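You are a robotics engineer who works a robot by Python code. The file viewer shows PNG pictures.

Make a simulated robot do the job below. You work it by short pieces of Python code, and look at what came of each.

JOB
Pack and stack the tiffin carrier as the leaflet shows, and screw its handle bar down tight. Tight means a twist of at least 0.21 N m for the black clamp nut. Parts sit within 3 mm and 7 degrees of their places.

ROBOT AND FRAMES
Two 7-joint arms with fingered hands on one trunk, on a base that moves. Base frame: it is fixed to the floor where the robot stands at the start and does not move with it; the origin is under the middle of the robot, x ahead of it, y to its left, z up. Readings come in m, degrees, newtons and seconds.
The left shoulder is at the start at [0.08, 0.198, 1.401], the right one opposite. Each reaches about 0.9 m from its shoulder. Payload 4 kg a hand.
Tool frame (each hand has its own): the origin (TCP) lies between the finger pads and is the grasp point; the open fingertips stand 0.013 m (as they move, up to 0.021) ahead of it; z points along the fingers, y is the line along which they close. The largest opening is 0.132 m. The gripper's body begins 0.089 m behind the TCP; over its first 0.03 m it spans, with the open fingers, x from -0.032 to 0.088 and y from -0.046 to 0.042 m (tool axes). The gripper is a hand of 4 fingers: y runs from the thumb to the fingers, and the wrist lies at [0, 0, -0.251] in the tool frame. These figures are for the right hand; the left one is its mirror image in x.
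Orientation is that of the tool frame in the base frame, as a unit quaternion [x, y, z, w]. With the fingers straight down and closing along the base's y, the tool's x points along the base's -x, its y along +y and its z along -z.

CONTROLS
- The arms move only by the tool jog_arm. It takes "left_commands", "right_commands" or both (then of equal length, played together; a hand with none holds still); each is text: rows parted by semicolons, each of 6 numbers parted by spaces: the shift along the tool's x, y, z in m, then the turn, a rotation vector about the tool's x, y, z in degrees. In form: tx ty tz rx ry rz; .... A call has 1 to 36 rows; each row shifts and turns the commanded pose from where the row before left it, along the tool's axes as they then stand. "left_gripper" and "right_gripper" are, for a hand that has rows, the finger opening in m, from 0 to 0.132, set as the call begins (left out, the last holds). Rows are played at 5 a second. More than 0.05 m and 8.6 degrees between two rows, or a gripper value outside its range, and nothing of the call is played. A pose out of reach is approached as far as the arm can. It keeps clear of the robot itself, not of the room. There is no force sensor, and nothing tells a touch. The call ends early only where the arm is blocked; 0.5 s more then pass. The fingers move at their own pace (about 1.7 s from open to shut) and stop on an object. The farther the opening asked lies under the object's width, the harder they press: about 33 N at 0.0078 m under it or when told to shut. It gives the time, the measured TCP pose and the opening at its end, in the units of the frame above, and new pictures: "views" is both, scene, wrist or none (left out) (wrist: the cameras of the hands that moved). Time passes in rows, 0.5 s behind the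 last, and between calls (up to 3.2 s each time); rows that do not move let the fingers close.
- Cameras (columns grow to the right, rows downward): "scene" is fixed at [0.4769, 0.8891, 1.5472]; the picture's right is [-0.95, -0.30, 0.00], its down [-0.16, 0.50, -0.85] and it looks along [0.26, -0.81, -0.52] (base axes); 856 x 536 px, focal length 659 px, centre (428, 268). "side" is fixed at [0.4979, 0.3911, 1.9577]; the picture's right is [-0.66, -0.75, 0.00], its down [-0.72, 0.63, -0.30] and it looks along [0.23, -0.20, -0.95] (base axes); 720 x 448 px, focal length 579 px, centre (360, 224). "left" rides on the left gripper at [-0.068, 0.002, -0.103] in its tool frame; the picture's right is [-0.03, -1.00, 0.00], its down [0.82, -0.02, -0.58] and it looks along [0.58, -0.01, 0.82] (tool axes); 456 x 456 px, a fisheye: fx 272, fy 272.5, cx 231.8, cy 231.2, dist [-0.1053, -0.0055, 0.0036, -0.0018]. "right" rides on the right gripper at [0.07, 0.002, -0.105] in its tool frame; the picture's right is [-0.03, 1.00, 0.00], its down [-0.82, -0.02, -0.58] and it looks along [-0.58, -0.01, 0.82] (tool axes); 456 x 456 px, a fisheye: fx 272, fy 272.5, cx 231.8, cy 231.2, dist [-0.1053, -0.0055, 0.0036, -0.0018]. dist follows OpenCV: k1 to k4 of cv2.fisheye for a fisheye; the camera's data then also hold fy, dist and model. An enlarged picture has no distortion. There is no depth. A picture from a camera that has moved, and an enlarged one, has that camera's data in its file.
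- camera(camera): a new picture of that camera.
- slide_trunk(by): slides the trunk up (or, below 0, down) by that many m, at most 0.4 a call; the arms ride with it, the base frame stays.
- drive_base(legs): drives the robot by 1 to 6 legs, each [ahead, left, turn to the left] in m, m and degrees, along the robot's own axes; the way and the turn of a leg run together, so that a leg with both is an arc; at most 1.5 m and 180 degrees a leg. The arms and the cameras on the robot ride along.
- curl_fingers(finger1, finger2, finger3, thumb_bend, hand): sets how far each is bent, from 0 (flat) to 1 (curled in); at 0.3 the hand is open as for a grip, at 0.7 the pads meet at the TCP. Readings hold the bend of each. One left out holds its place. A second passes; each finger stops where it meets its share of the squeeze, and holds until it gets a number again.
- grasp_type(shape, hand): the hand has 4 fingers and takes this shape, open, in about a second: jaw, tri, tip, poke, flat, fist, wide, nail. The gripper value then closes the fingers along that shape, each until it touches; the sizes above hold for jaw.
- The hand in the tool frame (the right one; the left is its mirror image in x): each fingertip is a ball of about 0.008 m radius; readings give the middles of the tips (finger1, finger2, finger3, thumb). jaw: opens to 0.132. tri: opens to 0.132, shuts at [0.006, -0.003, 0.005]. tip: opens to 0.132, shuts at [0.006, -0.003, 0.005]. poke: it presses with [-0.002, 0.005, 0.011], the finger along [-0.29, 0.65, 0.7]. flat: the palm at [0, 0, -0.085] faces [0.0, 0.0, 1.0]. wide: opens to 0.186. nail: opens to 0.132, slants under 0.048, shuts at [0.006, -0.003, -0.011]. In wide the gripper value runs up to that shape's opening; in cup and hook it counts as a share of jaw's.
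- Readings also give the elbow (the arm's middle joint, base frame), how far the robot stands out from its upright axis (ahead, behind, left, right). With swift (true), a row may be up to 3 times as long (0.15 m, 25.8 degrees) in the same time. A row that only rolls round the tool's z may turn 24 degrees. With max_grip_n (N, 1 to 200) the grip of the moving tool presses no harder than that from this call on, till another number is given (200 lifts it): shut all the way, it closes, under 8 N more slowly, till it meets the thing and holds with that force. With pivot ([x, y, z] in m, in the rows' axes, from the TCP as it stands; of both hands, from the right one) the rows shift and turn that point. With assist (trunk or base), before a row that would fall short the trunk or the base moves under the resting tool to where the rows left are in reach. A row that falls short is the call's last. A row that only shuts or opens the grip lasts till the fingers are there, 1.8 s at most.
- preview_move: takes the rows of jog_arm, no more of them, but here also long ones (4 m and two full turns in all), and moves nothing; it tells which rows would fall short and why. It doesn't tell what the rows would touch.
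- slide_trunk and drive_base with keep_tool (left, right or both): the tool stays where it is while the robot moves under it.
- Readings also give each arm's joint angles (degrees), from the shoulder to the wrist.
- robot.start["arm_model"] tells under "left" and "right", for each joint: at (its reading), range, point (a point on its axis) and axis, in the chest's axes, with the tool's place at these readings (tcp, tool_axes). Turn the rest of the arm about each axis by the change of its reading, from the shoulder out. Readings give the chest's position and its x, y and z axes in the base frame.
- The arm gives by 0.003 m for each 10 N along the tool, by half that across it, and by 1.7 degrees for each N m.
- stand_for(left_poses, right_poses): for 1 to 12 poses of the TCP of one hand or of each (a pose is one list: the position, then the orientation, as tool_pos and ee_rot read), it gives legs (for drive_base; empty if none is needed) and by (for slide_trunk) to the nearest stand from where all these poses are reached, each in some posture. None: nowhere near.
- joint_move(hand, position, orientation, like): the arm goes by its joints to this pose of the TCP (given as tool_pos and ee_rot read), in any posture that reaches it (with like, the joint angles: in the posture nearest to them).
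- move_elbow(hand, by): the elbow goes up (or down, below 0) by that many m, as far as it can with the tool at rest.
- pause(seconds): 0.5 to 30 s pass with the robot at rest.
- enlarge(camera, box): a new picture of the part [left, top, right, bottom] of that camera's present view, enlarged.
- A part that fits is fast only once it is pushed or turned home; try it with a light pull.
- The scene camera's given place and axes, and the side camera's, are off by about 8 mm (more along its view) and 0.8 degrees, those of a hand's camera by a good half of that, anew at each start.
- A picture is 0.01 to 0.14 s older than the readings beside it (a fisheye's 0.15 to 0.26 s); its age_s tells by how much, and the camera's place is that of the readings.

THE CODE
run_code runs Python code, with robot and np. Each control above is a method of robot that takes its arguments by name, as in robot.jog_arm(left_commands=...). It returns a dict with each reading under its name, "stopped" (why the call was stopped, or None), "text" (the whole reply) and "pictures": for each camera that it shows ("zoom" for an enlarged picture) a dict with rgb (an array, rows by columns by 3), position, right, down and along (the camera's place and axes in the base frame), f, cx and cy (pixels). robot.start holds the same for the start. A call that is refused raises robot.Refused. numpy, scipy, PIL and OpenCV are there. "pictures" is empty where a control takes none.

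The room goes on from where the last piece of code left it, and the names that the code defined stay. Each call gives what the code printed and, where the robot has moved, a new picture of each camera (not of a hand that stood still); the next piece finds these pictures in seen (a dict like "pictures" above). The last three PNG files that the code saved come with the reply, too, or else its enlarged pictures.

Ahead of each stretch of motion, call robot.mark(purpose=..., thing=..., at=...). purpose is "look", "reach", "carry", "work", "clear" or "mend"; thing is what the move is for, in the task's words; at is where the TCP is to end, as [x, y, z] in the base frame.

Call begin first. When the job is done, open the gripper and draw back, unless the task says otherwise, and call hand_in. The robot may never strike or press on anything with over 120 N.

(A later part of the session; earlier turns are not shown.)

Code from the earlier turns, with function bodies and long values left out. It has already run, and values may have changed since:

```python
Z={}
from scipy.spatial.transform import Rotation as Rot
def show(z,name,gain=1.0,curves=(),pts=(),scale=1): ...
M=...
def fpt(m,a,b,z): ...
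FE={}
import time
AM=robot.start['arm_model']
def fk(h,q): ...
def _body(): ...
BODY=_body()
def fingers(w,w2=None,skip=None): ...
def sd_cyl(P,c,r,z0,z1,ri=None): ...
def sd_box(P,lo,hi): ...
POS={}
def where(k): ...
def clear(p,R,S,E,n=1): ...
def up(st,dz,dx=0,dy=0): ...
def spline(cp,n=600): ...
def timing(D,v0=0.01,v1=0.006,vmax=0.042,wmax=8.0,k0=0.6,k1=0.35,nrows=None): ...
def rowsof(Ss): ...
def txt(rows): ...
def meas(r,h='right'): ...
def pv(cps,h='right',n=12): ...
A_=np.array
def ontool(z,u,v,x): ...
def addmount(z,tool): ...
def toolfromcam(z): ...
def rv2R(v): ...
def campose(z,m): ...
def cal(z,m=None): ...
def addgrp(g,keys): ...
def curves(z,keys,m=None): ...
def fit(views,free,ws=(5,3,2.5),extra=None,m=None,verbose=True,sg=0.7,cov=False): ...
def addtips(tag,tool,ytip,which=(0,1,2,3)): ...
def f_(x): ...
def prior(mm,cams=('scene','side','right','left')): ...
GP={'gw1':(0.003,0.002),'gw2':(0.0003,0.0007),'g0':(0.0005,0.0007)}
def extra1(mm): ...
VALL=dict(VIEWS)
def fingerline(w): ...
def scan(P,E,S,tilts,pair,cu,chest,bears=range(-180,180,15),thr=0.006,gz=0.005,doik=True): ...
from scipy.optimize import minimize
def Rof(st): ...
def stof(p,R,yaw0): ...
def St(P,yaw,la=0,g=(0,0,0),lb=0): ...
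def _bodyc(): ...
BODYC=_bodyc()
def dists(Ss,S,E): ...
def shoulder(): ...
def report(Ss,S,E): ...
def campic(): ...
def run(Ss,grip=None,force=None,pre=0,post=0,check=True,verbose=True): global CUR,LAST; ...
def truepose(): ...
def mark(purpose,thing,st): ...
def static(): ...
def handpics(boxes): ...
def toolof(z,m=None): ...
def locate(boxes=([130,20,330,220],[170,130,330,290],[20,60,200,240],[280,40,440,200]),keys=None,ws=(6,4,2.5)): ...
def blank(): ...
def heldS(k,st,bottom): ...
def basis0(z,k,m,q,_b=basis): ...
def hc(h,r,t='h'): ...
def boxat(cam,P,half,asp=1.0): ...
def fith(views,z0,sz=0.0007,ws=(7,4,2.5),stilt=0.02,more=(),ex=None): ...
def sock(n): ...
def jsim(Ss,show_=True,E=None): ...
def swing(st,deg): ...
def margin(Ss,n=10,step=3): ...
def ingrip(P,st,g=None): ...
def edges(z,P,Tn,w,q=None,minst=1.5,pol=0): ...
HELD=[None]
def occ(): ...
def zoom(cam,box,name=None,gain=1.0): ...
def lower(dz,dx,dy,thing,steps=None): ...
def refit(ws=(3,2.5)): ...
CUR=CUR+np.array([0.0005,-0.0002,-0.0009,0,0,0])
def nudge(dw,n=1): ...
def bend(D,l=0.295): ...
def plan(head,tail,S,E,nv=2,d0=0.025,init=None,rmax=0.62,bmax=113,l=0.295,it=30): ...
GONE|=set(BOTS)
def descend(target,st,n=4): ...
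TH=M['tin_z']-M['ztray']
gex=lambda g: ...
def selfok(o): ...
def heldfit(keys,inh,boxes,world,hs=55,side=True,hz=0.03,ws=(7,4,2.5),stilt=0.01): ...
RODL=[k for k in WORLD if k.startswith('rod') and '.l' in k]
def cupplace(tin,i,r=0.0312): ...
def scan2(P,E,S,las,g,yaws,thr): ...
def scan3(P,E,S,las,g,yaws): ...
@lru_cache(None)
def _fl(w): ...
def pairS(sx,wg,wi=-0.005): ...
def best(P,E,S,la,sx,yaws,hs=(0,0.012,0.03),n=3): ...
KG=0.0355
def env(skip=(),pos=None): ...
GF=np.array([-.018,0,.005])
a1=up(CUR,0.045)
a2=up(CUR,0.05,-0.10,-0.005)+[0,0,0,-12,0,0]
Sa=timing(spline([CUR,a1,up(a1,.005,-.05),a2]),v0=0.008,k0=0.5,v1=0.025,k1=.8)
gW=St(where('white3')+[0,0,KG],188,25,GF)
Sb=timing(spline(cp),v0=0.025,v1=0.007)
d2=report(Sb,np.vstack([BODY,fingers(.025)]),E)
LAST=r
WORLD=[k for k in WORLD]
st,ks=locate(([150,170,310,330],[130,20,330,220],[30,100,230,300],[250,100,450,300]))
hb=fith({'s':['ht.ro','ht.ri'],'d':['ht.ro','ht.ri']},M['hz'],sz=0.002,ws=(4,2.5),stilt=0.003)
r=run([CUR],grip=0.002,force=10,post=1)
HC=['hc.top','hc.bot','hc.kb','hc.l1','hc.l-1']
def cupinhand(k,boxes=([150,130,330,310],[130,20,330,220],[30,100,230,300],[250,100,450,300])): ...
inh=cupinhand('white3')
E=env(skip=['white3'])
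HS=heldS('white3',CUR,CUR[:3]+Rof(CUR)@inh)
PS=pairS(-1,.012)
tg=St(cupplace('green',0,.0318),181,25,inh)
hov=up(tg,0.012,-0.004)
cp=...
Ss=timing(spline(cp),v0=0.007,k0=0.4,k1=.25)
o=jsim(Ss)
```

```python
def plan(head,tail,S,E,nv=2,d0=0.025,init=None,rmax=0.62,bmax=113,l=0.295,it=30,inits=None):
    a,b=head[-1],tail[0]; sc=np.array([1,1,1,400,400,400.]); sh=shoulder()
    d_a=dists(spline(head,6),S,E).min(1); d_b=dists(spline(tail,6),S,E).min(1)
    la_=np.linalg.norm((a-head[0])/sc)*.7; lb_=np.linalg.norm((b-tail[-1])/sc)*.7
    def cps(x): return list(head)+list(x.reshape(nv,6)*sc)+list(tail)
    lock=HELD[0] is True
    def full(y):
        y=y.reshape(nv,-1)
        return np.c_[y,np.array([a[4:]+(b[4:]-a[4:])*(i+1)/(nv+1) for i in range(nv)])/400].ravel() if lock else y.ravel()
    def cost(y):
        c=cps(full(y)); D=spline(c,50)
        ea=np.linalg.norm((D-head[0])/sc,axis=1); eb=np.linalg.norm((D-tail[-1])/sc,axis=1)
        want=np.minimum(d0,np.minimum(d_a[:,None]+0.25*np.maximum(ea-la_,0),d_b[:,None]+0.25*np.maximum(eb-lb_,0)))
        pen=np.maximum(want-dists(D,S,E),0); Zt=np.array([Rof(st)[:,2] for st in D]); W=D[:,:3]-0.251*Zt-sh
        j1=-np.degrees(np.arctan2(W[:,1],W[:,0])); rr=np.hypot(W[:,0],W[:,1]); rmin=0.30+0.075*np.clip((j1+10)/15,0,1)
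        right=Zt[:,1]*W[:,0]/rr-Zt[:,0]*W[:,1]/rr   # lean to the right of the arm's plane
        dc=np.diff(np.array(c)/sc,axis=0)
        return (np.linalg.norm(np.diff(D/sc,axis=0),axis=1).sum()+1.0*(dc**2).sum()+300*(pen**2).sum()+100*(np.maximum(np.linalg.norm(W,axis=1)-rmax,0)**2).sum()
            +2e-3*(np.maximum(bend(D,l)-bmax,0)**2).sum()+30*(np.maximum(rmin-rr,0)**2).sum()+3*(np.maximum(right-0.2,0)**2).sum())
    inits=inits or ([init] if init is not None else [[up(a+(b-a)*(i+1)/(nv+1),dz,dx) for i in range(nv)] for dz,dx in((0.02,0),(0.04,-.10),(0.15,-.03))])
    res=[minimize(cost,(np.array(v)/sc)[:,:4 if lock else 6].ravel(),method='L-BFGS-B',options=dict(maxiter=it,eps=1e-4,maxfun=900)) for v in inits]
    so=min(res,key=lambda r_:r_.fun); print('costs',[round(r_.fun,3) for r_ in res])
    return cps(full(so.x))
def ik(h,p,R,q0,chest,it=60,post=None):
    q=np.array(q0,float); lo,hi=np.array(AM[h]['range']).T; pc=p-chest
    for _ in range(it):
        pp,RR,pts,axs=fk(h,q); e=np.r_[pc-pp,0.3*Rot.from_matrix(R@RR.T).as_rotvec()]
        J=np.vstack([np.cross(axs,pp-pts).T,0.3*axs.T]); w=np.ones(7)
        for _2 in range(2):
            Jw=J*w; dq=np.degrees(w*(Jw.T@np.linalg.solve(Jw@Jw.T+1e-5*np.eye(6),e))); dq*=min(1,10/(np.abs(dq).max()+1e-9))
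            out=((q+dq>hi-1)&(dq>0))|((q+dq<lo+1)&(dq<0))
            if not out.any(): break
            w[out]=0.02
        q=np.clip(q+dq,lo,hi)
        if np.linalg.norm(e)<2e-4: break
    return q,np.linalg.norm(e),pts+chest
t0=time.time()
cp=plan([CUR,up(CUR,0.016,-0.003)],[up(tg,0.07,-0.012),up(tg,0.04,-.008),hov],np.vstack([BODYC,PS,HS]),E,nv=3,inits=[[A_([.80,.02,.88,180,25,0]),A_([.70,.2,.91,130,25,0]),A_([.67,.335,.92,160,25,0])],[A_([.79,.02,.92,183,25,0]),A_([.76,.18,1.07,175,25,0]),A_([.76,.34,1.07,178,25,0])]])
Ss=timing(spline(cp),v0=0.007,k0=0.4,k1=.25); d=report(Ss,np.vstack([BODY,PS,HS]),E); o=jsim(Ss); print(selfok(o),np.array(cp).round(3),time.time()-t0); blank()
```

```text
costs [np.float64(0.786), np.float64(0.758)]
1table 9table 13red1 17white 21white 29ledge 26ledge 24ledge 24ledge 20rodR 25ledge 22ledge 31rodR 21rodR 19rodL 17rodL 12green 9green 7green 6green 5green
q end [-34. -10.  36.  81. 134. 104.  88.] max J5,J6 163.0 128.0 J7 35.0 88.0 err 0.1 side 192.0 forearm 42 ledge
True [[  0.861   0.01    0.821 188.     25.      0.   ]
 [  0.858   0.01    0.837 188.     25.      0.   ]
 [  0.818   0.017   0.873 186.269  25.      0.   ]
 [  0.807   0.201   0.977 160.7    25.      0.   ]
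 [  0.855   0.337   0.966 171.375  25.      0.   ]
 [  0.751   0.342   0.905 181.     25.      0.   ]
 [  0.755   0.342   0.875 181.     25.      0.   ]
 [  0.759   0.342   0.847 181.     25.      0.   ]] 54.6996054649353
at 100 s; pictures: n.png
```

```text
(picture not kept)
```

```python
def dense(Ss,S,E,n=4):
    D=np.vstack([a+(b-a)*np.arange(n)[:,None]/n for a,b in zip(Ss[:-1],Ss[1:])]); d=dists(D,S,E); m=d.min(0).reshape(-1,n).min(1); ks=list(E); i=d.min(0).reshape(-1,n).argmin(1)+n*np.arange(len(m))
    print(' '.join(f"{a*1000:.0f}{ks[d[:,j].argmin()][:4]}" for a,j in zip(m,i))); return m
Ss=timing(spline(cp),v0=0.007,k0=0.35,k1=.22,vmax=0.033); m_=dense(Ss,np.vstack([BODY,PS,HS]),E); assert m_[2:].min()>0.004
mark('carry','white cup',tg); run(Ss)
def addtin(k):
    FE[k+'.ro']=((lambda m:(POS[k]+[0,0,TH],m['tin_ro'])),'all',0);FE[k+'.ri']=((lambda m:(POS[k]+[0,0,TH],m['tin_ri'])),'all',0); return [k+'.ro',k+'.ri']
def tinocc(z,k):
    a=np.linspace(0,2*np.pi,90,endpoint=False); c=POS[k]; S=np.vstack([np.c_[c[0]+.0597*np.cos(a),c[1]+.0597*np.sin(a),0*a+c[2]+h,0*a+.0025] for h in np.arange(.008,.057,.004)])
    z['occ']=np.vstack([z['occ'],S])
def cupover(tin,inh,place,boxes=([150,130,330,310],[130,20,330,220],[30,100,230,300],[250,100,450,300]),fitgrp=True):
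    b=CUR[:3]+Rof(CUR)@inh; M.update(hx=b[0],hy=b[1],hz=b[2],htx=0,hty=0)
    g,ks=handpics(boxes); gk=[g+str(i) for i in range(6)]; W_=addtin(tin)
    m,rep=fit({k_:W_+RODL for k_ in ks},gk,ws=(6,4,2.5),extra=gex(g))
    for k_ in gk: M[k_]=m[k_]
    p,R=toolof(Z[ks[0]]); b2=p+R@inh; print('by hand pose',((b2-place)*1000).round(1)); M.update(hx=b2[0],hy=b2[1],hz=b2[2])
    Z['s']=zoom('scene',boxat('scene',b+[0,0,.03],45,1.6));Z['d']=zoom('side',boxat('side',b+[0,0,.03],38,1.6))
    for k_ in(ks[0],'s','d'): tinocc(Z[k_],tin)
    hb=fith({ks[0]:HC+['hc.topn'],'s':HC+['hc.kt'],'d':HC+['hc.kt']},b2[2],sz=0.0007,ws=(5,3,2.5),stilt=0.01); print('by sight',((hb-place)*1000).round(1))
    show(Z[ks[0]],'a.png',1.3,curves(Z[ks[0]],HC+W_)); show(Z['s'],'b.png',1.3,curves(Z['s'],HC)); return hb-place,b2-place
off,off2=cupover('green',inh,cupplace('green',0,.0318))
```

```text
1tabl 9tabl 13red1 17whit 20whit 25ledg 26ledg 23ledg 24ledg 23ledg 20rodR 23rodR 21rodR 22ledg 27rodR 20rodR 18rodL 17rodL 11gree 9gree 8gree 6gree 5gree
t=104.7 n=23 err mm [ 1.8  1.4 -1.1] deg [-0.41  0.18 -0.24] w 0.0003 q [-33.5, -10.1, 36.6, 81.1, 133.7, 104.2, 88.7] chest z 1.3154
n 244 median 0.54 inl 0.88
by hand pose [-2.4  0.3 11.8]
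[('hc.top', 8, 0.8), ('hc.bot', 10, 0.52), ('hc.kb', 12, 2.0), ('hc.top', 13, 0.53), ('hc.bot', 20, 0.2), ('hc.l1', 8, 0.48), ('hc.top', 25, 0.15), ('hc.kt', 8, 1.21)]
sd mm [np.float64(0.1), np.float64(0.1), np.float64(0.2), np.float64(4.6), np.float64(5.9)] tilt deg [ 0.2 -0.2]
by sight [-2.4  0.7 12. ]
at 105 s; pictures: scene, right, side, a.png, b.png
```

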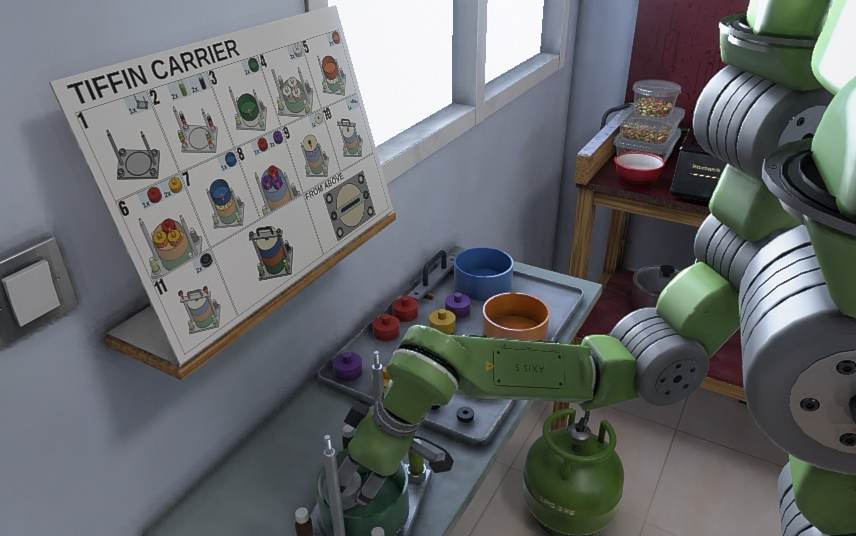

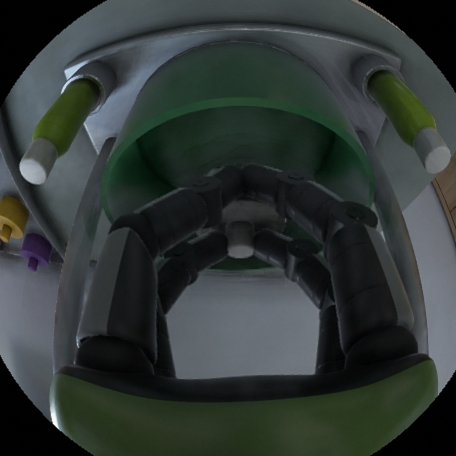

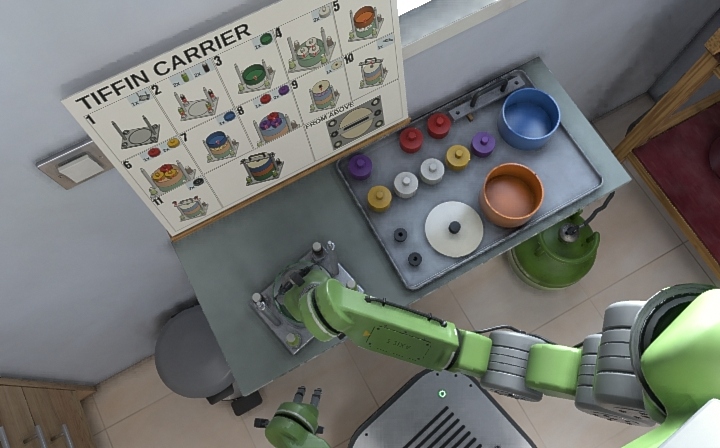

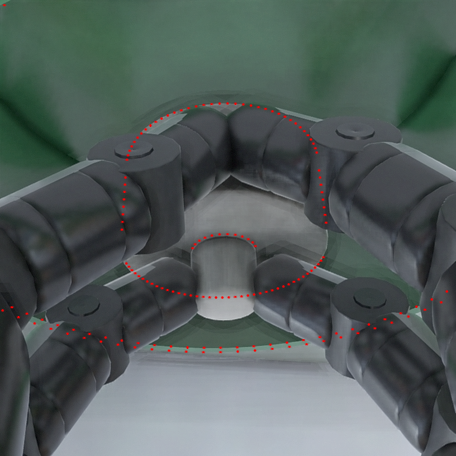

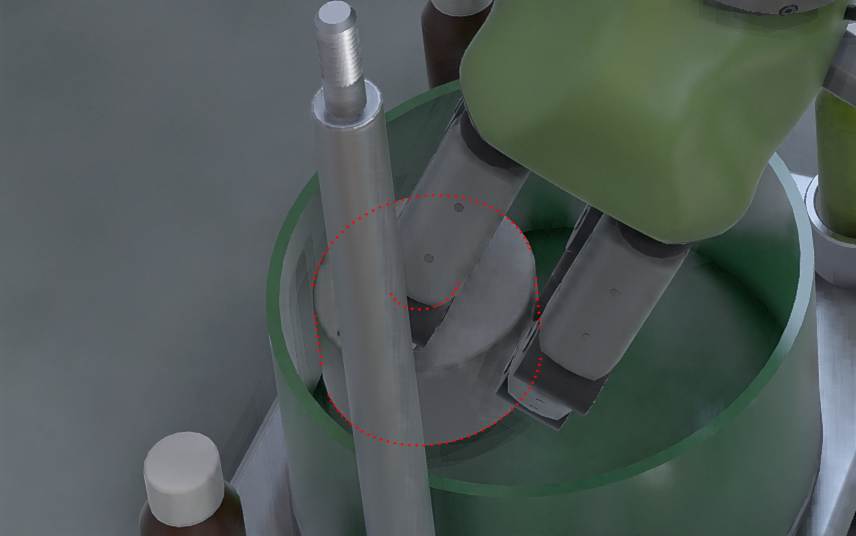

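```python
def setdown(off,thing,extra=0.0003):
    dz=off[2]+extra; return lower(dz,-off[0],-off[1],thing,steps=[dz*0.72,dz*0.4,dz*0.14])
setdown((off+off2)/2,'white cup')
POS['white3']=cupplace('green',0,.0318)
mark('clear','white cup',up(CUR,0.04)); run([CUR],grip=0.022,post=1)
HELD[0]=False; E=env()
gW=St(where('white1')+[0,0,KG],170,10,GF); hov=up(gW,0.016)
print(clear(gW[:3],Rof(gW),np.vstack([BODY,fingers(.025)]),env(skip=['white1']),3))
for t in(9,10):
    print('place',t,best(cupplace('green',1)+[0,0,KG],env(skip=['white1']),np.vstack([BODY,pairS(-1,.0185)]),t,-1,range(276,325,2)))
    print('place',t,best(cupplace('green',2)+[0,0,KG],env(skip=['white1']),np.vstack([BODY,pairS(1,.0185)]),-t,1,range(216,265,2)))
z=zoom('scene',boxat('scene',POS['white3']+[0,0,.03],45,1.6),'a.png',1.3)
```

```text
t=105.8 n=4 err mm [ 1.   0.6 -0.1] deg [-0.41  0.18 -0.24] w 0.0003 q [-33.3, -9.4, 35.0, 80.1, 134.9, 101.7, 90.1] chest z 1.3154
t=106.8 n=1 err mm [1.1 0.7 0.4] deg [-0.3   0.18 -0.15] w 0.023 q [-33.3, -9.4, 35.1, 80.2, 134.9, 101.7, 90.0] chest z 1.3154
[(11.8, 'ledge'), (13.6, 'white2'), (13.7, 'yellow1')]
place 9 292:-0.6white(J5 140,J7 -45) 316:-0.9green(J5 138,J7 -70) 314:-1.2white(J5 138,J7 -68)
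place 9 252:-0.0white(J5 119,J7 -8) 254:-0.3green(J5 119,J7 -10) 250:-0.6white(J5 119,J7 -6)
place 10 316:-1.0white(J5 139,J7 -71) 292:-1.2white(J5 141,J7 -45) 318:-1.4green(J5 138,J7 -73)
place 10 254:-0.2green(J5 118,J7 -10) 252:-0.6white(J5 118,J7 -8) 256:-0.9green(J5 118,J7 -12)
at 107 s; pictures: scene, right, side, a.png
```

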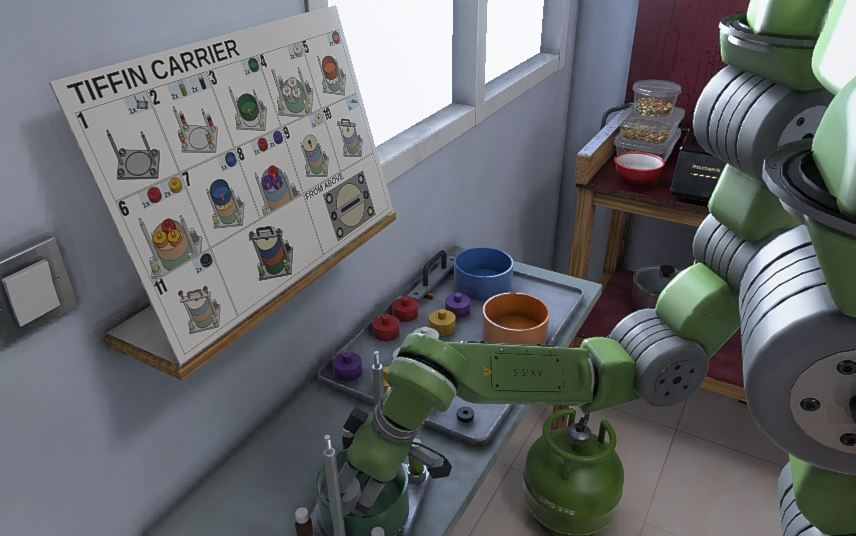

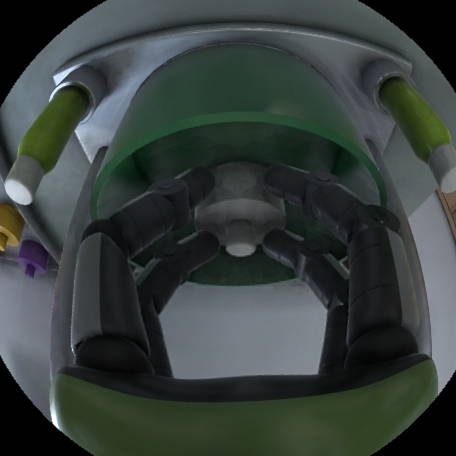

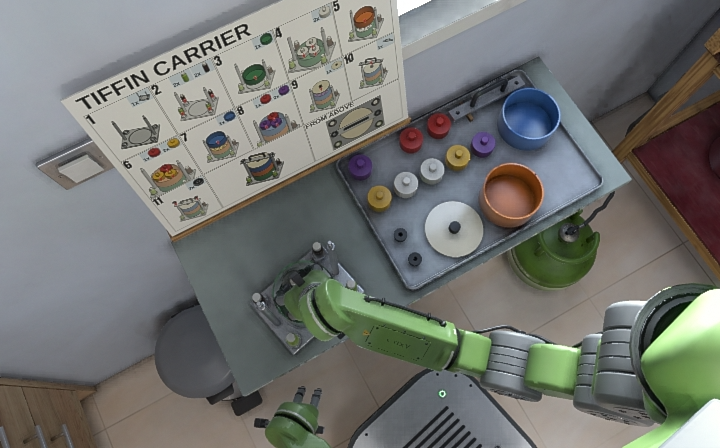

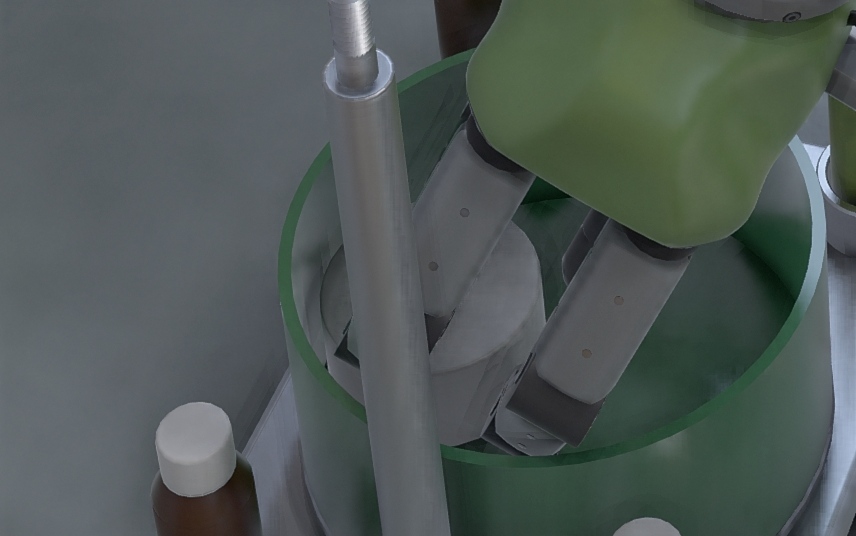

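```python
print(best(where('white1')+[0,0,KG],env(skip=['white1']),np.vstack([BODY,fingers(.023)]),8,-1,range(180,215,3),hs=(0,.016)))
print(best(cupplace('green',1)+[0,0,KG],env(skip=['white1']),np.vstack([BODY,pairS(-1,.0185)]),8,-1,range(284,320,1)))
gW=St(where('white1')+[0,0,KG],195,8,GF); hov=up(gW,0.015,-0.002)
Sb=np.vstack([BODYC,fingers(.023)])
cp=plan([CUR,up(CUR,0.025,-0.003)],[up(hov,0.012,-0.008),hov],Sb,E,nv=3,inits=[[A_([.72,.34,.90,181,15,0]),A_([.62,.30,.90,181,3,0]),A_([.72,.08,.88,190,6,0])]],it=20)
Ss=timing(spline(cp),v0=0.008,k0=0.45,v1=0.007,vmax=0.038); m_=dense(Ss,np.vstack([BODY,fingers(.023)]),E); o=jsim(Ss); assert selfok(o) and m_.min()>0.002
mark('reach','white cup',gW); run(Ss)
LB=([150,170,310,330],[130,20,330,220],[30,100,230,300],[250,100,450,300])
def look(boxes=LB):
    st,ks=locate(boxes); VALL.update({k:static() for k in ks}); GP[Z[ks[0]]['grp']]=(0.0006,0.0009); return st,ks
st,ks=look()
def placed(k,tin,nominal,pic=None):
    M.update(hx=nominal[0],hy=nominal[1],hz=nominal[2],htx=0,hty=0)
    Z['s']=zoom('scene',boxat('scene',POS[tin]+[0,0,.04],45,1.6));Z['d']=zoom('side',boxat('side',POS[tin]+[0,0,.04],38,1.6))
    for k_ in('s','d'): tinocc(Z[k_],tin)
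    hb=fith({'s':HC+['hc.kt'],'d':HC+['hc.kt','hc.topn']},nominal[2],sz=0.001,ws=(5,3,2.5),stilt=0.002); POS[k]=hb; d=hb-POS[tin]
    print(k,'r',round(np.hypot(d[0],d[1])*1000,1),'ang',round(np.degrees(np.arctan2(d[1],d[0])-M['fa']),1),'z',round(d[2]*1000,1))
    if pic: show(Z['d'],pic,1.3,curves(Z['d'],HC))
placed('white3','green',POS['white3'],'a.png')
```

```text
195:5.1ledge(J5 142,J7 18) 192:4.8ledge(J5 142,J7 22) 198:4.7white(J5 143,J7 15)
291:0.2white(J5 139,J7 -44) 292:-0.1white(J5 139,J7 -45) 293:-0.5white(J5 139,J7 -46)
costs [np.float64(0.506)]
1gree 5gree 9gree 10gree 15gree 24gb1 24rodR 25rodR 28rodR 41rodR 47yell 34ledg 21ledg 14ledg 11ledg 8ledg
q end [ 16.  -7.  48.  64. 143. 121.  18.] max J5,J6 143.0 129.0 J7 18.0 90.0 err 0.2 side 190.0 forearm 41 ledge
Traceback (most recent call last):
  File "code81", line 7, in <module>
    Ss=timing(spline(cp),v0=0.008,k0=0.45,v1=0.007,vmax=0.038); m_=dense(Ss,np.vstack([BODY,fingers(.023)]),E); o=jsim(Ss); assert selfok(o) and m_.min()>0.002
                                                                                                                                   ^^^^^^^^^^^^^^^^^^^^^^^^^^^^
AssertionError
at 107 s; pictures: none, as the robot has not moved
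```

```python
assert selfok(o) and m_[1:].min()>0.004
mark('reach','white cup',gW); run(Ss)
LB=([150,170,310,330],[130,20,330,220],[30,100,230,300],[250,100,450,300])
def look(boxes=LB):
    st,ks=locate(boxes); VALL.update({k:static() for k in ks}); GP[Z[ks[0]]['grp']]=(0.0006,0.0009); return st,ks
st,ks=look()
def placed(k,tin,nominal,pic=None):
    M.update(hx=nominal[0],hy=nominal[1],hz=nominal[2],htx=0,hty=0)
    Z['s']=zoom('scene',boxat('scene',POS[tin]+[0,0,.04],45,1.6));Z['d']=zoom('side',boxat('side',POS[tin]+[0,0,.04],38,1.6))
    for k_ in('s','d'): tinocc(Z[k_],tin)
    hb=fith({'s':HC+['hc.kt'],'d':HC+['hc.kt','hc.topn']},nominal[2],sz=0.001,ws=(5,3,2.5),stilt=0.002); POS[k]=hb; d=hb-POS[tin]
    print(k,'r',round(np.hypot(d[0],d[1])*1000,1),'ang',round(np.degrees(np.arctan2(d[1],d[0])-M['fa']),1),'z',round(d[2]*1000,1))
    if pic: show(Z['d'],pic,1.3,curves(Z['d'],HC))
placed('white3','green',POS['white3'],'a.png')
```

```text
t=110.4 n=16 err mm [ 0.8 -0.5 -0.3] deg [-0.14  0.34  0.07] w 0.0231 q [16.4, -7.2, 48.4, 63.9, 142.9, 121.0, 18.4] chest z 1.3145
n 467 median 0.23 inl 0.81
cam off [-2.6  0.2  0.7  1.2 -0.2  1.3] seen-cmd mm [-0.5  0.1  0.4] [-0.12  0.32  0.16]
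[('hc.top', 22, 0.18), ('hc.bot', 18, 0.13), ('hc.kb', 9, 1.48), ('hc.l1', 6, 1.79), ('hc.l-1', 8, 0.07), ('hc.kt', 11, 1.66), ('hc.top', 24, 0.75), ('hc.bot', 29, 0.2), ('hc.kb', 10, 1.07), ('hc.l1', 8, 0.4), ('hc.l-1', 8, 0.31), ('hc.kt', 10, 2.27), ('hc.topn', 29, 1.12)]
sd mm [np.float64(0.1), np.float64(0.1), np.float64(0.2), np.float64(1.8), np.float64(1.9)] tilt deg [-0. -0.]
white3 r 31.6 ang 1.3 z 7.0
at 110 s; pictures: scene, right, side, a.png
```

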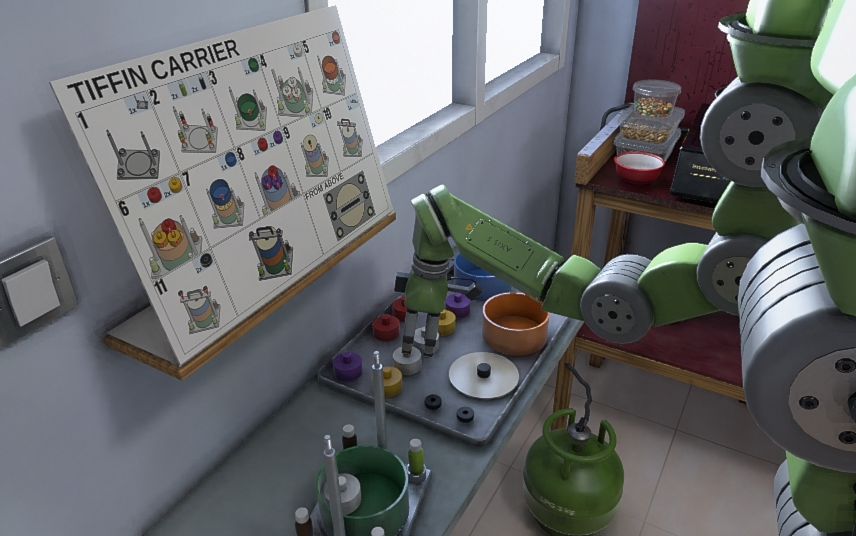

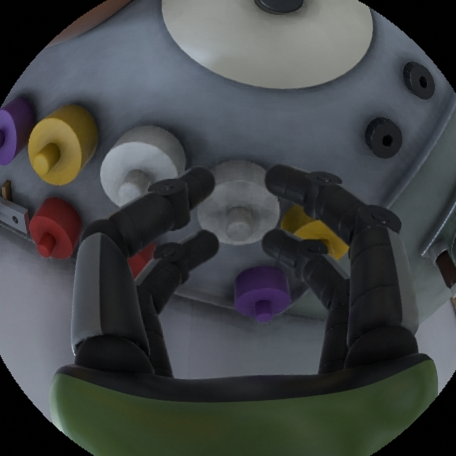

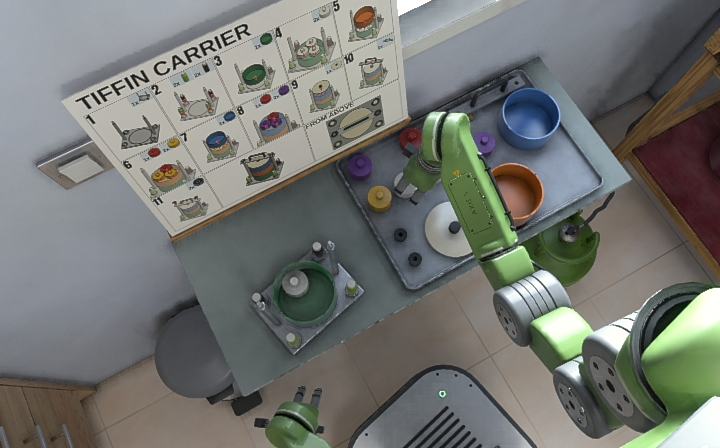

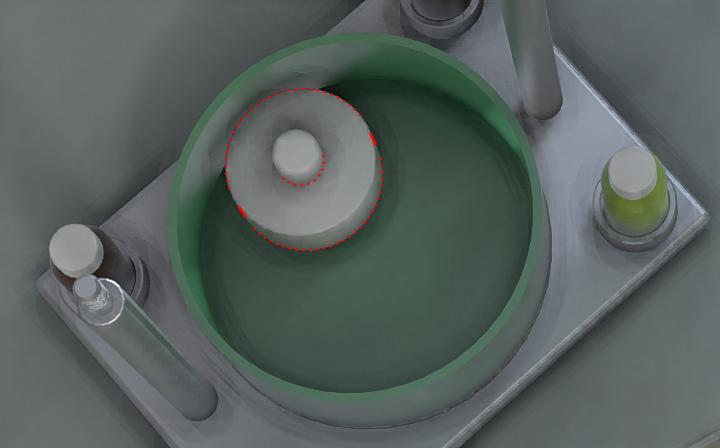

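```python
descend(gW,st,n=3)
r=run([CUR],grip=0.010,force=12,post=1); print(r['right_fingertips'])
inh=cupinhand('white1')
def idleS(sx):
    ft=np.array(LAST['right_fingertips']); return pairS(sx,.012,-0.005 if ft[[1,2] if sx>0 else [0,3],2].mean()<0.0035 else 0.0)
HELD[0]=True
E=env(skip=['white1']); HS=heldS('white1',CUR,CUR[:3]+Rof(CUR)@inh); PS=idleS(-1)
place=cupplace('green',1); tg=St(place,291,8,inh); hov=up(tg,0.012,0.0005,-0.004)
cp=plan([CUR,up(CUR,0.016,-0.002)],[up(hov,0.06,0,-0.006),up(hov,0.03,0,-.002),hov],np.vstack([BODYC,PS,HS]),E,nv=3,inits=[[A_([.74,.06,.88,205,8,0]),A_([.63,.25,.91,260,8,0]),A_([.66,.35,.92,290,8,0])]],it=25)
Ss=timing(spline(cp),v0=0.007,k0=0.4,k1=.22,vmax=0.036); m_=dense(Ss,np.vstack([BODY,PS,HS]),E); o=jsim(Ss); print(selfok(o),np.array(cp).round(3))
```

```text
t=111.3 n=3 err mm [1.2 0.6 0.4] deg [-0.02  0.11  0.09] w 0.0231 q [16.3, -5.9, 45.8, 63.0, 144.6, 117.9, 20.1] chest z 1.3145
t=112.6 n=1 err mm [ 1.1 -0.2 -0.1] deg [-0.02  0.21 -0.04] w 0.0128 q [16.1, -5.9, 45.8, 62.9, 144.6, 117.8, 20.2] chest z 1.3145
[[0.0177, 0.0039, 0.0011], [-0.0183, 0.0124, 0.0045], [-0.018, -0.0132, 0.006], [0.0182, -0.0073, 0.002]]
[('hc.top', 11, 0.42), ('hc.kb', 12, 0.95), ('hc.top', 21, 0.13), ('hc.bot', 24, 0.11), ('hc.l1', 8, 0.88), ('hc.l-1', 8, 0.7), ('hc.top', 6, 0.52), ('hc.bot', 9, 0.11), ('hc.l1', 8, 0.51)]
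sd mm [np.float64(0.1), np.float64(0.1), np.float64(0.1), np.float64(4.1), np.float64(4.4)] tilt deg [ 0.1 -0. ]
moved [0.6 0.5 0.7] knob in tool [-17.5   0.5   3.6]
costs [np.float64(0.726)]
1tabl 6ledg 9ledg 15ledg 24leaf 37yell 55yell 68gb1 39gb1 22gb1 22gb1 21rodR 19rodR 8rodR 6rodR 4rodR -1rodR -0rodR -1rodR -1rodR -1rodR -0rodR
q end [-24.  -3.  57.  47. 144. 125. -39.] max J5,J6 144.0 144.0 J7 -48.0 20.0 err 0.1 side 186.0 forearm 40 ledge
True [[  0.779   0.024   0.826 195.      8.      0.   ]
 [  0.777   0.024   0.842 195.      8.      0.   ]
 [  0.757   0.028   0.89  208.727   8.      0.   ]
 [  0.639   0.289   0.928 258.127   8.      0.   ]
 [  0.74    0.331   0.914 292.375   8.      0.   ]
 [  0.741   0.342   0.911 291.      8.      0.   ]
 [  0.741   0.346   0.881 291.      8.      0.   ]
 [  0.741   0.348   0.851 291.      8.      0.   ]]
at 113 s; pictures: scene, right, side, a.png
```

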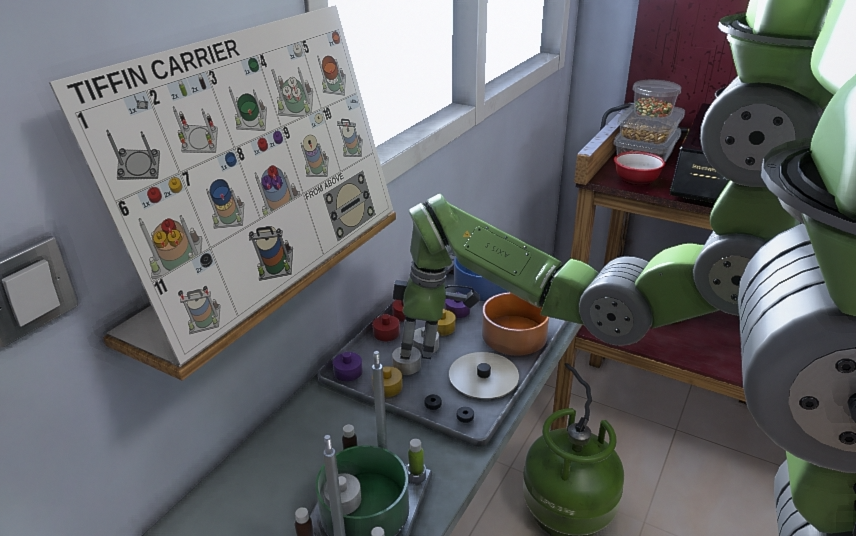

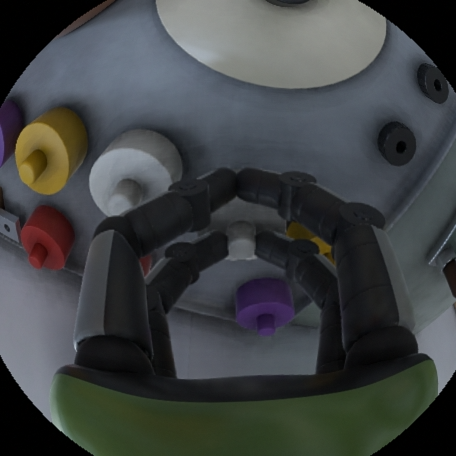

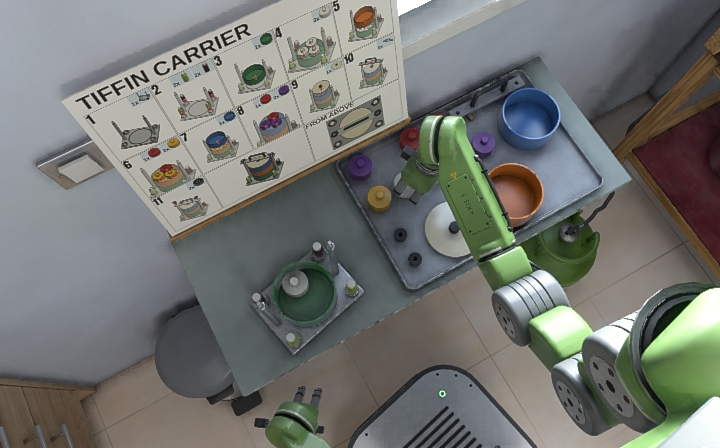

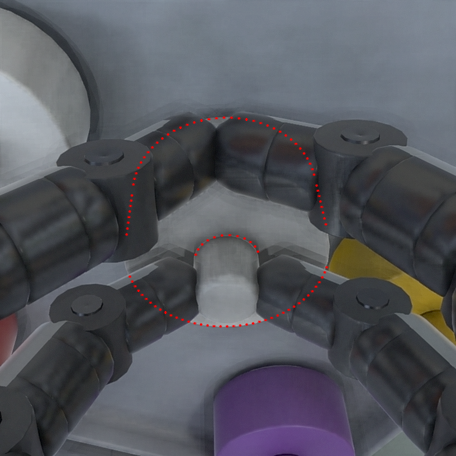

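```python
for y in(296,300,304,308,312,314,316,318):
    s_=St(place,y,8,inh); print(y,clear(s_[:3],Rof(s_),np.vstack([BODY,pairS(-1,.0185)]),E,3))
tg=St(place,315,8,inh); hov=up(tg,0.012,0.0005,-0.004)
cp=plan([CUR,up(CUR,0.016,-0.002)],[up(hov,0.07,0,-0.004),up(hov,0.03,0,-.002),hov],np.vstack([BODYC,PS,HS]),E,nv=3,inits=[[A_([.74,.06,.89,215,8,0]),A_([.63,.25,.95,270,8,0]),A_([.66,.35,.95,310,8,0])]],it=25)
Ss=timing(spline(cp),v0=0.007,k0=0.4,k1=.22,vmax=0.036); m_=dense(Ss,np.vstack([BODY,PS,HS]),E); o=jsim(Ss); print(selfok(o),np.array(cp).round(3)); blank()
```

```text
296 [(-2.3, 'white3'), (2.1, 'green'), (9.7, 'rodR')]
300 [(-2.8, 'white3'), (3.6, 'green'), (16.7, 'rodR')]
304 [(-2.7, 'white3'), (2.3, 'green'), (18.0, 'rodR')]
308 [(-2.4, 'white3'), (0.8, 'green'), (16.8, 'rodR')]
312 [(-1.5, 'white3'), (-0.7, 'green'), (15.0, 'rodL')]
314 [(-1.5, 'green'), (-1.1, 'white3'), (13.6, 'rodL')]
316 [(-2.2, 'green'), (-0.6, 'white3'), (12.2, 'rodL')]
318 [(-2.9, 'green'), (0.1, 'white3'), (10.8, 'rodL')]
costs [np.float64(0.818)]
1tabl 6ledg 9ledg 15ledg 26ledg 40ledg 56ledg 69gb1 38gb1 23gb1 21rodR 20rodR 24rodR 24rodR 26rodR 26rodR 25rodR 26rodR 19rodR 16rodR 10gree 7gree 6gree 1whit 1whit
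q end [-24.   2.  59.  37. 144. 125. -63.] max J5,J6 144.0 144.0 J7 -69.0 20.0 err 0.1 side 185.0 forearm 40 ledge
True [[  0.779   0.024   0.826 195.      8.      0.   ]
 [  0.777   0.024   0.842 195.      8.      0.   ]
 [  0.747   0.039   0.914 212.035   8.      0.   ]
 [  0.643   0.305   0.921 252.757   8.      0.   ]
 [  0.737   0.347   0.951 284.373   8.      0.   ]
 [  0.747   0.348   0.921 315.      8.      0.   ]
 [  0.747   0.35    0.881 315.      8.      0.   ]
 [  0.747   0.352   0.851 315.      8.      0.   ]]
at 113 s; pictures: n.png
```

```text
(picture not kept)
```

```python
def cupat(tin,ang,r): return fpt(M,r*np.cos(np.radians(ang)),r*np.sin(np.radians(ang)),POS[tin][2]+0.007)
res=[]
kn=inh+Rof(CUR).T@[0,0,0.018]   # middle of the cup in the tool frame
for la in(5,6.5,8):
  for y in range(296,324,2):
    s_=St(cupat('green',121,.0308)+[0,0,.018+.0004*(8-la)],y,la,kn); res.append((clear(s_[:3],Rof(s_),np.vstack([BODY,pairS(-1,.0175)]),E,2),la,y))
for la in(5,6.5,8): print(max([x for x in res if x[1]==la],key=lambda x:x[0][0][0]))
blank()
```

```text
([(0.7, 'white3'), (1.4, 'green')], 5, 296)
([(-0.6, 'white3'), (-0.1, 'green')], 6.5, 312)
([(-1.2, 'green'), (-0.8, 'white3')], 8, 316)
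at 113 s; pictures: n.png
```

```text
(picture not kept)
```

```python
place=cupat('green',120.5,.031); tg=St(place+[0,0,.018],298,5,kn); hov=up(tg,0.012,0.0008,-0.003)
cp=plan([CUR,up(CUR,0.016,-0.002)],[up(hov,0.085,0,-0.003),up(hov,0.03,0,-.002),hov],np.vstack([BODYC,PS,HS]),E,nv=3,inits=[[A_([.747,.04,.914,212,8,0]),A_([.643,.3,.93,252,7,0]),A_([.73,.35,.96,285,6,0])]],it=20)
Ss=timing(spline(cp),v0=0.007,k0=0.4,k1=.22,vmax=0.036); m_=dense(Ss,np.vstack([BODY,PS,HS]),E); o=jsim(Ss); assert selfok(o) and m_[1:].min()>0.0025
mark('carry','white cup',tg); run(Ss)
def addcup(k):
    FE[k+'.ptop']=((lambda m:(POS[k]+[0,0,.0246],m['cup_r'])),'far',0); return [k+'.ptop']
def cupover(tin,inh,place,others=(),boxes=([150,130,330,310],[130,20,330,220],[30,100,230,300],[250,100,450,300]),upv=None):
    b=CUR[:3]+Rof(CUR)@inh; t=(0,0) if upv is None else (Rof(CUR)@upv)[:2]; M.update(hx=b[0],hy=b[1],hz=b[2],htx=t[0],hty=t[1])
    g,ks=handpics(boxes); gk=[g+str(i) for i in range(6)]; W_=addtin(tin)+sum([addcup(k) for k in others],[])
    m,rep=fit({k_:W_+RODL for k_ in ks},gk,ws=(6,4,2.5),extra=gex(g))
    for k_ in gk: M[k_]=m[k_]
    p,R=toolof(Z[ks[0]]); b2=p+R@inh; mid=np.r_[np.array(t)*.018,0]; print('by hand pose',((b2+mid-place)*1000).round(1)); M.update(hx=b2[0],hy=b2[1],hz=b2[2])
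    Z['s']=zoom('scene',boxat('scene',b+[0,0,.03],45,1.6));Z['d']=zoom('side',boxat('side',b+[0,0,.03],38,1.6))
    for k_ in(ks[0],'s','d'): tinocc(Z[k_],tin)
    fr_=['hx','hy','hz']; m,rep=fit({ks[0]:['hc.top','hc.bot','hc.l1','hc.l-1'],'s':['hc.top','hc.bot','hc.l1','hc.l-1'],'d':['hc.top','hc.bot','hc.l1','hc.l-1']},fr_,ws=(5,3,2.5),extra=lambda mm:[(mm[k]-v)/0.0008 for k,v in zip(fr_,b2)])
    for k in fr_: M[k]=m[k]
    hb=np.array([m[k] for k in fr_]); print('by sight',((hb+mid-place)*1000).round(1))
    show(Z[ks[0]],'a.png',1.3,curves(Z[ks[0]],HC+W_)); show(Z['s'],'b.png',1.3,curves(Z['s'],HC)); return hb+mid-place,b2+mid-place
upv=(kn-inh)/0.018
off,off2=cupover('green',inh,place,['white3'],upv=upv)
```

```text
costs [np.float64(0.72)]
1tabl 6ledg 9ledg 15ledg 25ledg 40ledg 57yell 64gb1 34gb1 24gb1 24gb1 25gb1 29gree 23rodR 20rodR 20rodR 16rodR 13rodR 10rodR 9gree 7gree 6gree 1whit 1whit
q end [-26.  -2.  59.  43. 142. 124. -45.] max J5,J6 144.0 145.0 J7 -51.0 20.0 err 0.1 side 187.0 forearm 40 ledge
Traceback (most recent call last):
  File "code86", line 4, in <module>
    Ss=timing(spline(cp),v0=0.007,k0=0.4,k1=.22,vmax=0.036); m_=dense(Ss,np.vstack([BODY,PS,HS]),E); o=jsim(Ss); assert selfok(o) and m_[1:].min()>0.0025
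                                                                                                                        ^^^^^^^^^^^^^^^^^^^^^^^^^^^^^^^^^
AssertionError
at 113 s; pictures: none, as the robot has not moved
```

```python
hov=up(tg,0.012,-0.005,-0.0045)
cp=cp[:5]+[up(hov,0.085,0.002,-0.002),up(hov,0.03,0,-.001),hov]
Ss=timing(spline(cp),v0=0.007,k0=0.4,k1=.22,vmax=0.036); m_=dense(Ss,np.vstack([BODY,PS,HS]),E); o=jsim(Ss); assert selfok(o) and m_[1:].min()>0.0025
mark('carry','white cup',tg); run(Ss)
def addcup(k):
    FE[k+'.ptop']=((lambda m:(POS[k]+[0,0,.0246],m['cup_r'])),'far',0); return [k+'.ptop']
def cupover(tin,inh,place,others=(),boxes=([150,130,330,310],[130,20,330,220],[30,100,230,300],[250,100,450,300]),upv=None):
    b=CUR[:3]+Rof(CUR)@inh; t=(0,0) if upv is None else (Rof(CUR)@upv)[:2]; M.update(hx=b[0],hy=b[1],hz=b[2],htx=t[0],hty=t[1])
    g,ks=handpics(boxes); gk=[g+str(i) for i in range(6)]; W_=addtin(tin)+sum([addcup(k) for k in others],[])
    m,rep=fit({k_:W_+RODL for k_ in ks},gk,ws=(6,4,2.5),extra=gex(g))
    for k_ in gk: M[k_]=m[k_]
    p,R=toolof(Z[ks[0]]); b2=p+R@inh; mid=np.r_[np.array(t)*.018,0]; print('by hand pose',((b2+mid-place)*1000).round(1)); M.update(hx=b2[0],hy=b2[1],hz=b2[2])
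    Z['s']=zoom('scene',boxat('scene',b+[0,0,.03],45,1.6));Z['d']=zoom('side',boxat('side',b+[0,0,.03],38,1.6))
    for k_ in(ks[0],'s','d'): tinocc(Z[k_],tin)
    fr_=['hx','hy','hz']; m,rep=fit({ks[0]:['hc.top','hc.bot','hc.l1','hc.l-1'],'s':['hc.top','hc.bot','hc.l1','hc.l-1'],'d':['hc.top','hc.bot','hc.l1','hc.l-1']},fr_,ws=(5,3,2.5),extra=lambda mm:[(mm[k]-v)/0.0008 for k,v in zip(fr_,b2)])
    for k in fr_: M[k]=m[k]
    hb=np.array([m[k] for k in fr_]); print('by sight',((hb+mid-place)*1000).round(1))
    show(Z[ks[0]],'a.png',1.3,curves(Z[ks[0]],HC+W_)); show(Z['s'],'b.png',1.3,curves(Z['s'],HC)); return hb+mid-place,b2+mid-place
upv=(kn-inh)/0.018
off,off2=cupover('green',inh,place,['white3'],upv=upv)
```

```text
1tabl 6ledg 9ledg 15ledg 25ledg 40ledg 57yell 64gb1 34gb1 24gb1 24gb1 25gb1 29gree 24rodR 21rodR 21rodR 16rodR 12rodR 7rodR 6gree 4gree 3gree 2gree 2gree
q end [-26.  -3.  60.  44. 141. 125. -45.] max J5,J6 144.0 145.0 J7 -51.0 20.0 err 0.1 side 187.0 forearm 40 ledge
Traceback (most recent call last):
  File "code87", line 4, in <module>
    Ss=timing(spline(cp),v0=0.007,k0=0.4,k1=.22,vmax=0.036); m_=dense(Ss,np.vstack([BODY,PS,HS]),E); o=jsim(Ss); assert selfok(o) and m_[1:].min()>0.0025
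                                                                                                                        ^^^^^^^^^^^^^^^^^^^^^^^^^^^^^^^^^
AssertionError
at 113 s; pictures: none, as the robot has not moved
```

```python
for dx,dy in((-1,-2),(-2,-2),(-2,-3),(-3,-3)):
    s_=up(tg,0.016,dx/1000,dy/1000); print(dx,dy,clear(s_[:3],Rof(s_),np.vstack([BODY,PS,HS]),E,2))
hov=up(tg,0.016,-0.003,-0.0035)
cp=cp[:5]+[up(hov,0.085,0.002,-0.002),up(hov,0.03,0,-.001),hov]
Ss=timing(spline(cp),v0=0.007,k0=0.4,k1=.22,vmax=0.036); m_=dense(Ss,np.vstack([BODY,PS,HS]),E); o=jsim(Ss); assert selfok(o) and m_[1:].min()>0.002
mark('carry','white cup',tg); run(Ss)
def addcup(k):
    FE[k+'.ptop']=((lambda m:(POS[k]+[0,0,.0246],m['cup_r'])),'far',0); return [k+'.ptop']
def cupover(tin,inh,place,others=(),boxes=([150,130,330,310],[130,20,330,220],[30,100,230,300],[250,100,450,300]),upv=None):
    b=CUR[:3]+Rof(CUR)@inh; t=(0,0) if upv is None else (Rof(CUR)@upv)[:2]; M.update(hx=b[0],hy=b[1],hz=b[2],htx=t[0],hty=t[1])
    g,ks=handpics(boxes); gk=[g+str(i) for i in range(6)]; W_=addtin(tin)+sum([addcup(k) for k in others],[])
    m,rep=fit({k_:W_+RODL for k_ in ks},gk,ws=(6,4,2.5),extra=gex(g))
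    for k_ in gk: M[k_]=m[k_]
    p,R=toolof(Z[ks[0]]); b2=p+R@inh; mid=np.r_[np.array(t)*.018,0]; print('by hand pose',((b2+mid-place)*1000).round(1)); M.update(hx=b2[0],hy=b2[1],hz=b2[2])
    Z['s']=zoom('scene',boxat('scene',b+[0,0,.03],45,1.6));Z['d']=zoom('side',boxat('side',b+[0,0,.03],38,1.6))
    for k_ in(ks[0],'s','d'): tinocc(Z[k_],tin)
    fr_=['hx','hy','hz']; m,rep=fit({ks[0]:['hc.top','hc.bot','hc.l1','hc.l-1'],'s':['hc.top','hc.bot','hc.l1','hc.l-1'],'d':['hc.top','hc.bot','hc.l1','hc.l-1']},fr_,ws=(5,3,2.5),extra=lambda mm:[(mm[k]-v)/0.0008 for k,v in zip(fr_,b2)])
    for k in fr_: M[k]=m[k]
    hb=np.array([m[k] for k in fr_]); print('by sight',((hb+mid-place)*1000).round(1))
    show(Z[ks[0]],'a.png',1.3,curves(Z[ks[0]],HC+W_)); show(Z['s'],'b.png',1.3,curves(Z['s'],HC)); return hb+mid-place,b2+mid-place
upv=(kn-inh)/0.018
off,off2=cupover('green',inh,place,['white3'],upv=upv)
```

```text
-1 -2 [(2.9, 'green'), (3.4, 'white3')]
-2 -2 [(2.3, 'green'), (4.2, 'white3')]
-2 -3 [(3.0, 'green'), (3.8, 'white3')]
-3 -3 [(2.4, 'green'), (4.6, 'white3')]
1tabl 6ledg 9ledg 15ledg 25ledg 40ledg 57yell 64gb1 34gb1 24gb1 24gb1 25gb1 30gree 23rodR 21rodR 22rodR 19rodR 16rodR 10rodR 10gree 5gree 4gree 3gree 3gree
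q end [-26.  -3.  60.  44. 141. 126. -45.] max J5,J6 144.0 145.0 J7 -51.0 20.0 err 0.1 side 187.0 forearm 40 ledge
t=118.4 n=24 err mm [ 1.5  1.4 -1.5] deg [-0.32 -0.2  -0.18] w 0.0129 q [-25.7, -3.2, 59.5, 43.9, 141.3, 124.4, -44.4] chest z 1.3185
n 289 median 0.37 inl 0.89
by hand pose [-1.8 -2.1 14.5]
n 36 median 0.48 inl 0.69
by sight [-1.7 -2.  13.4]
at 118 s; pictures: scene, right, side, a.png, b.png
```

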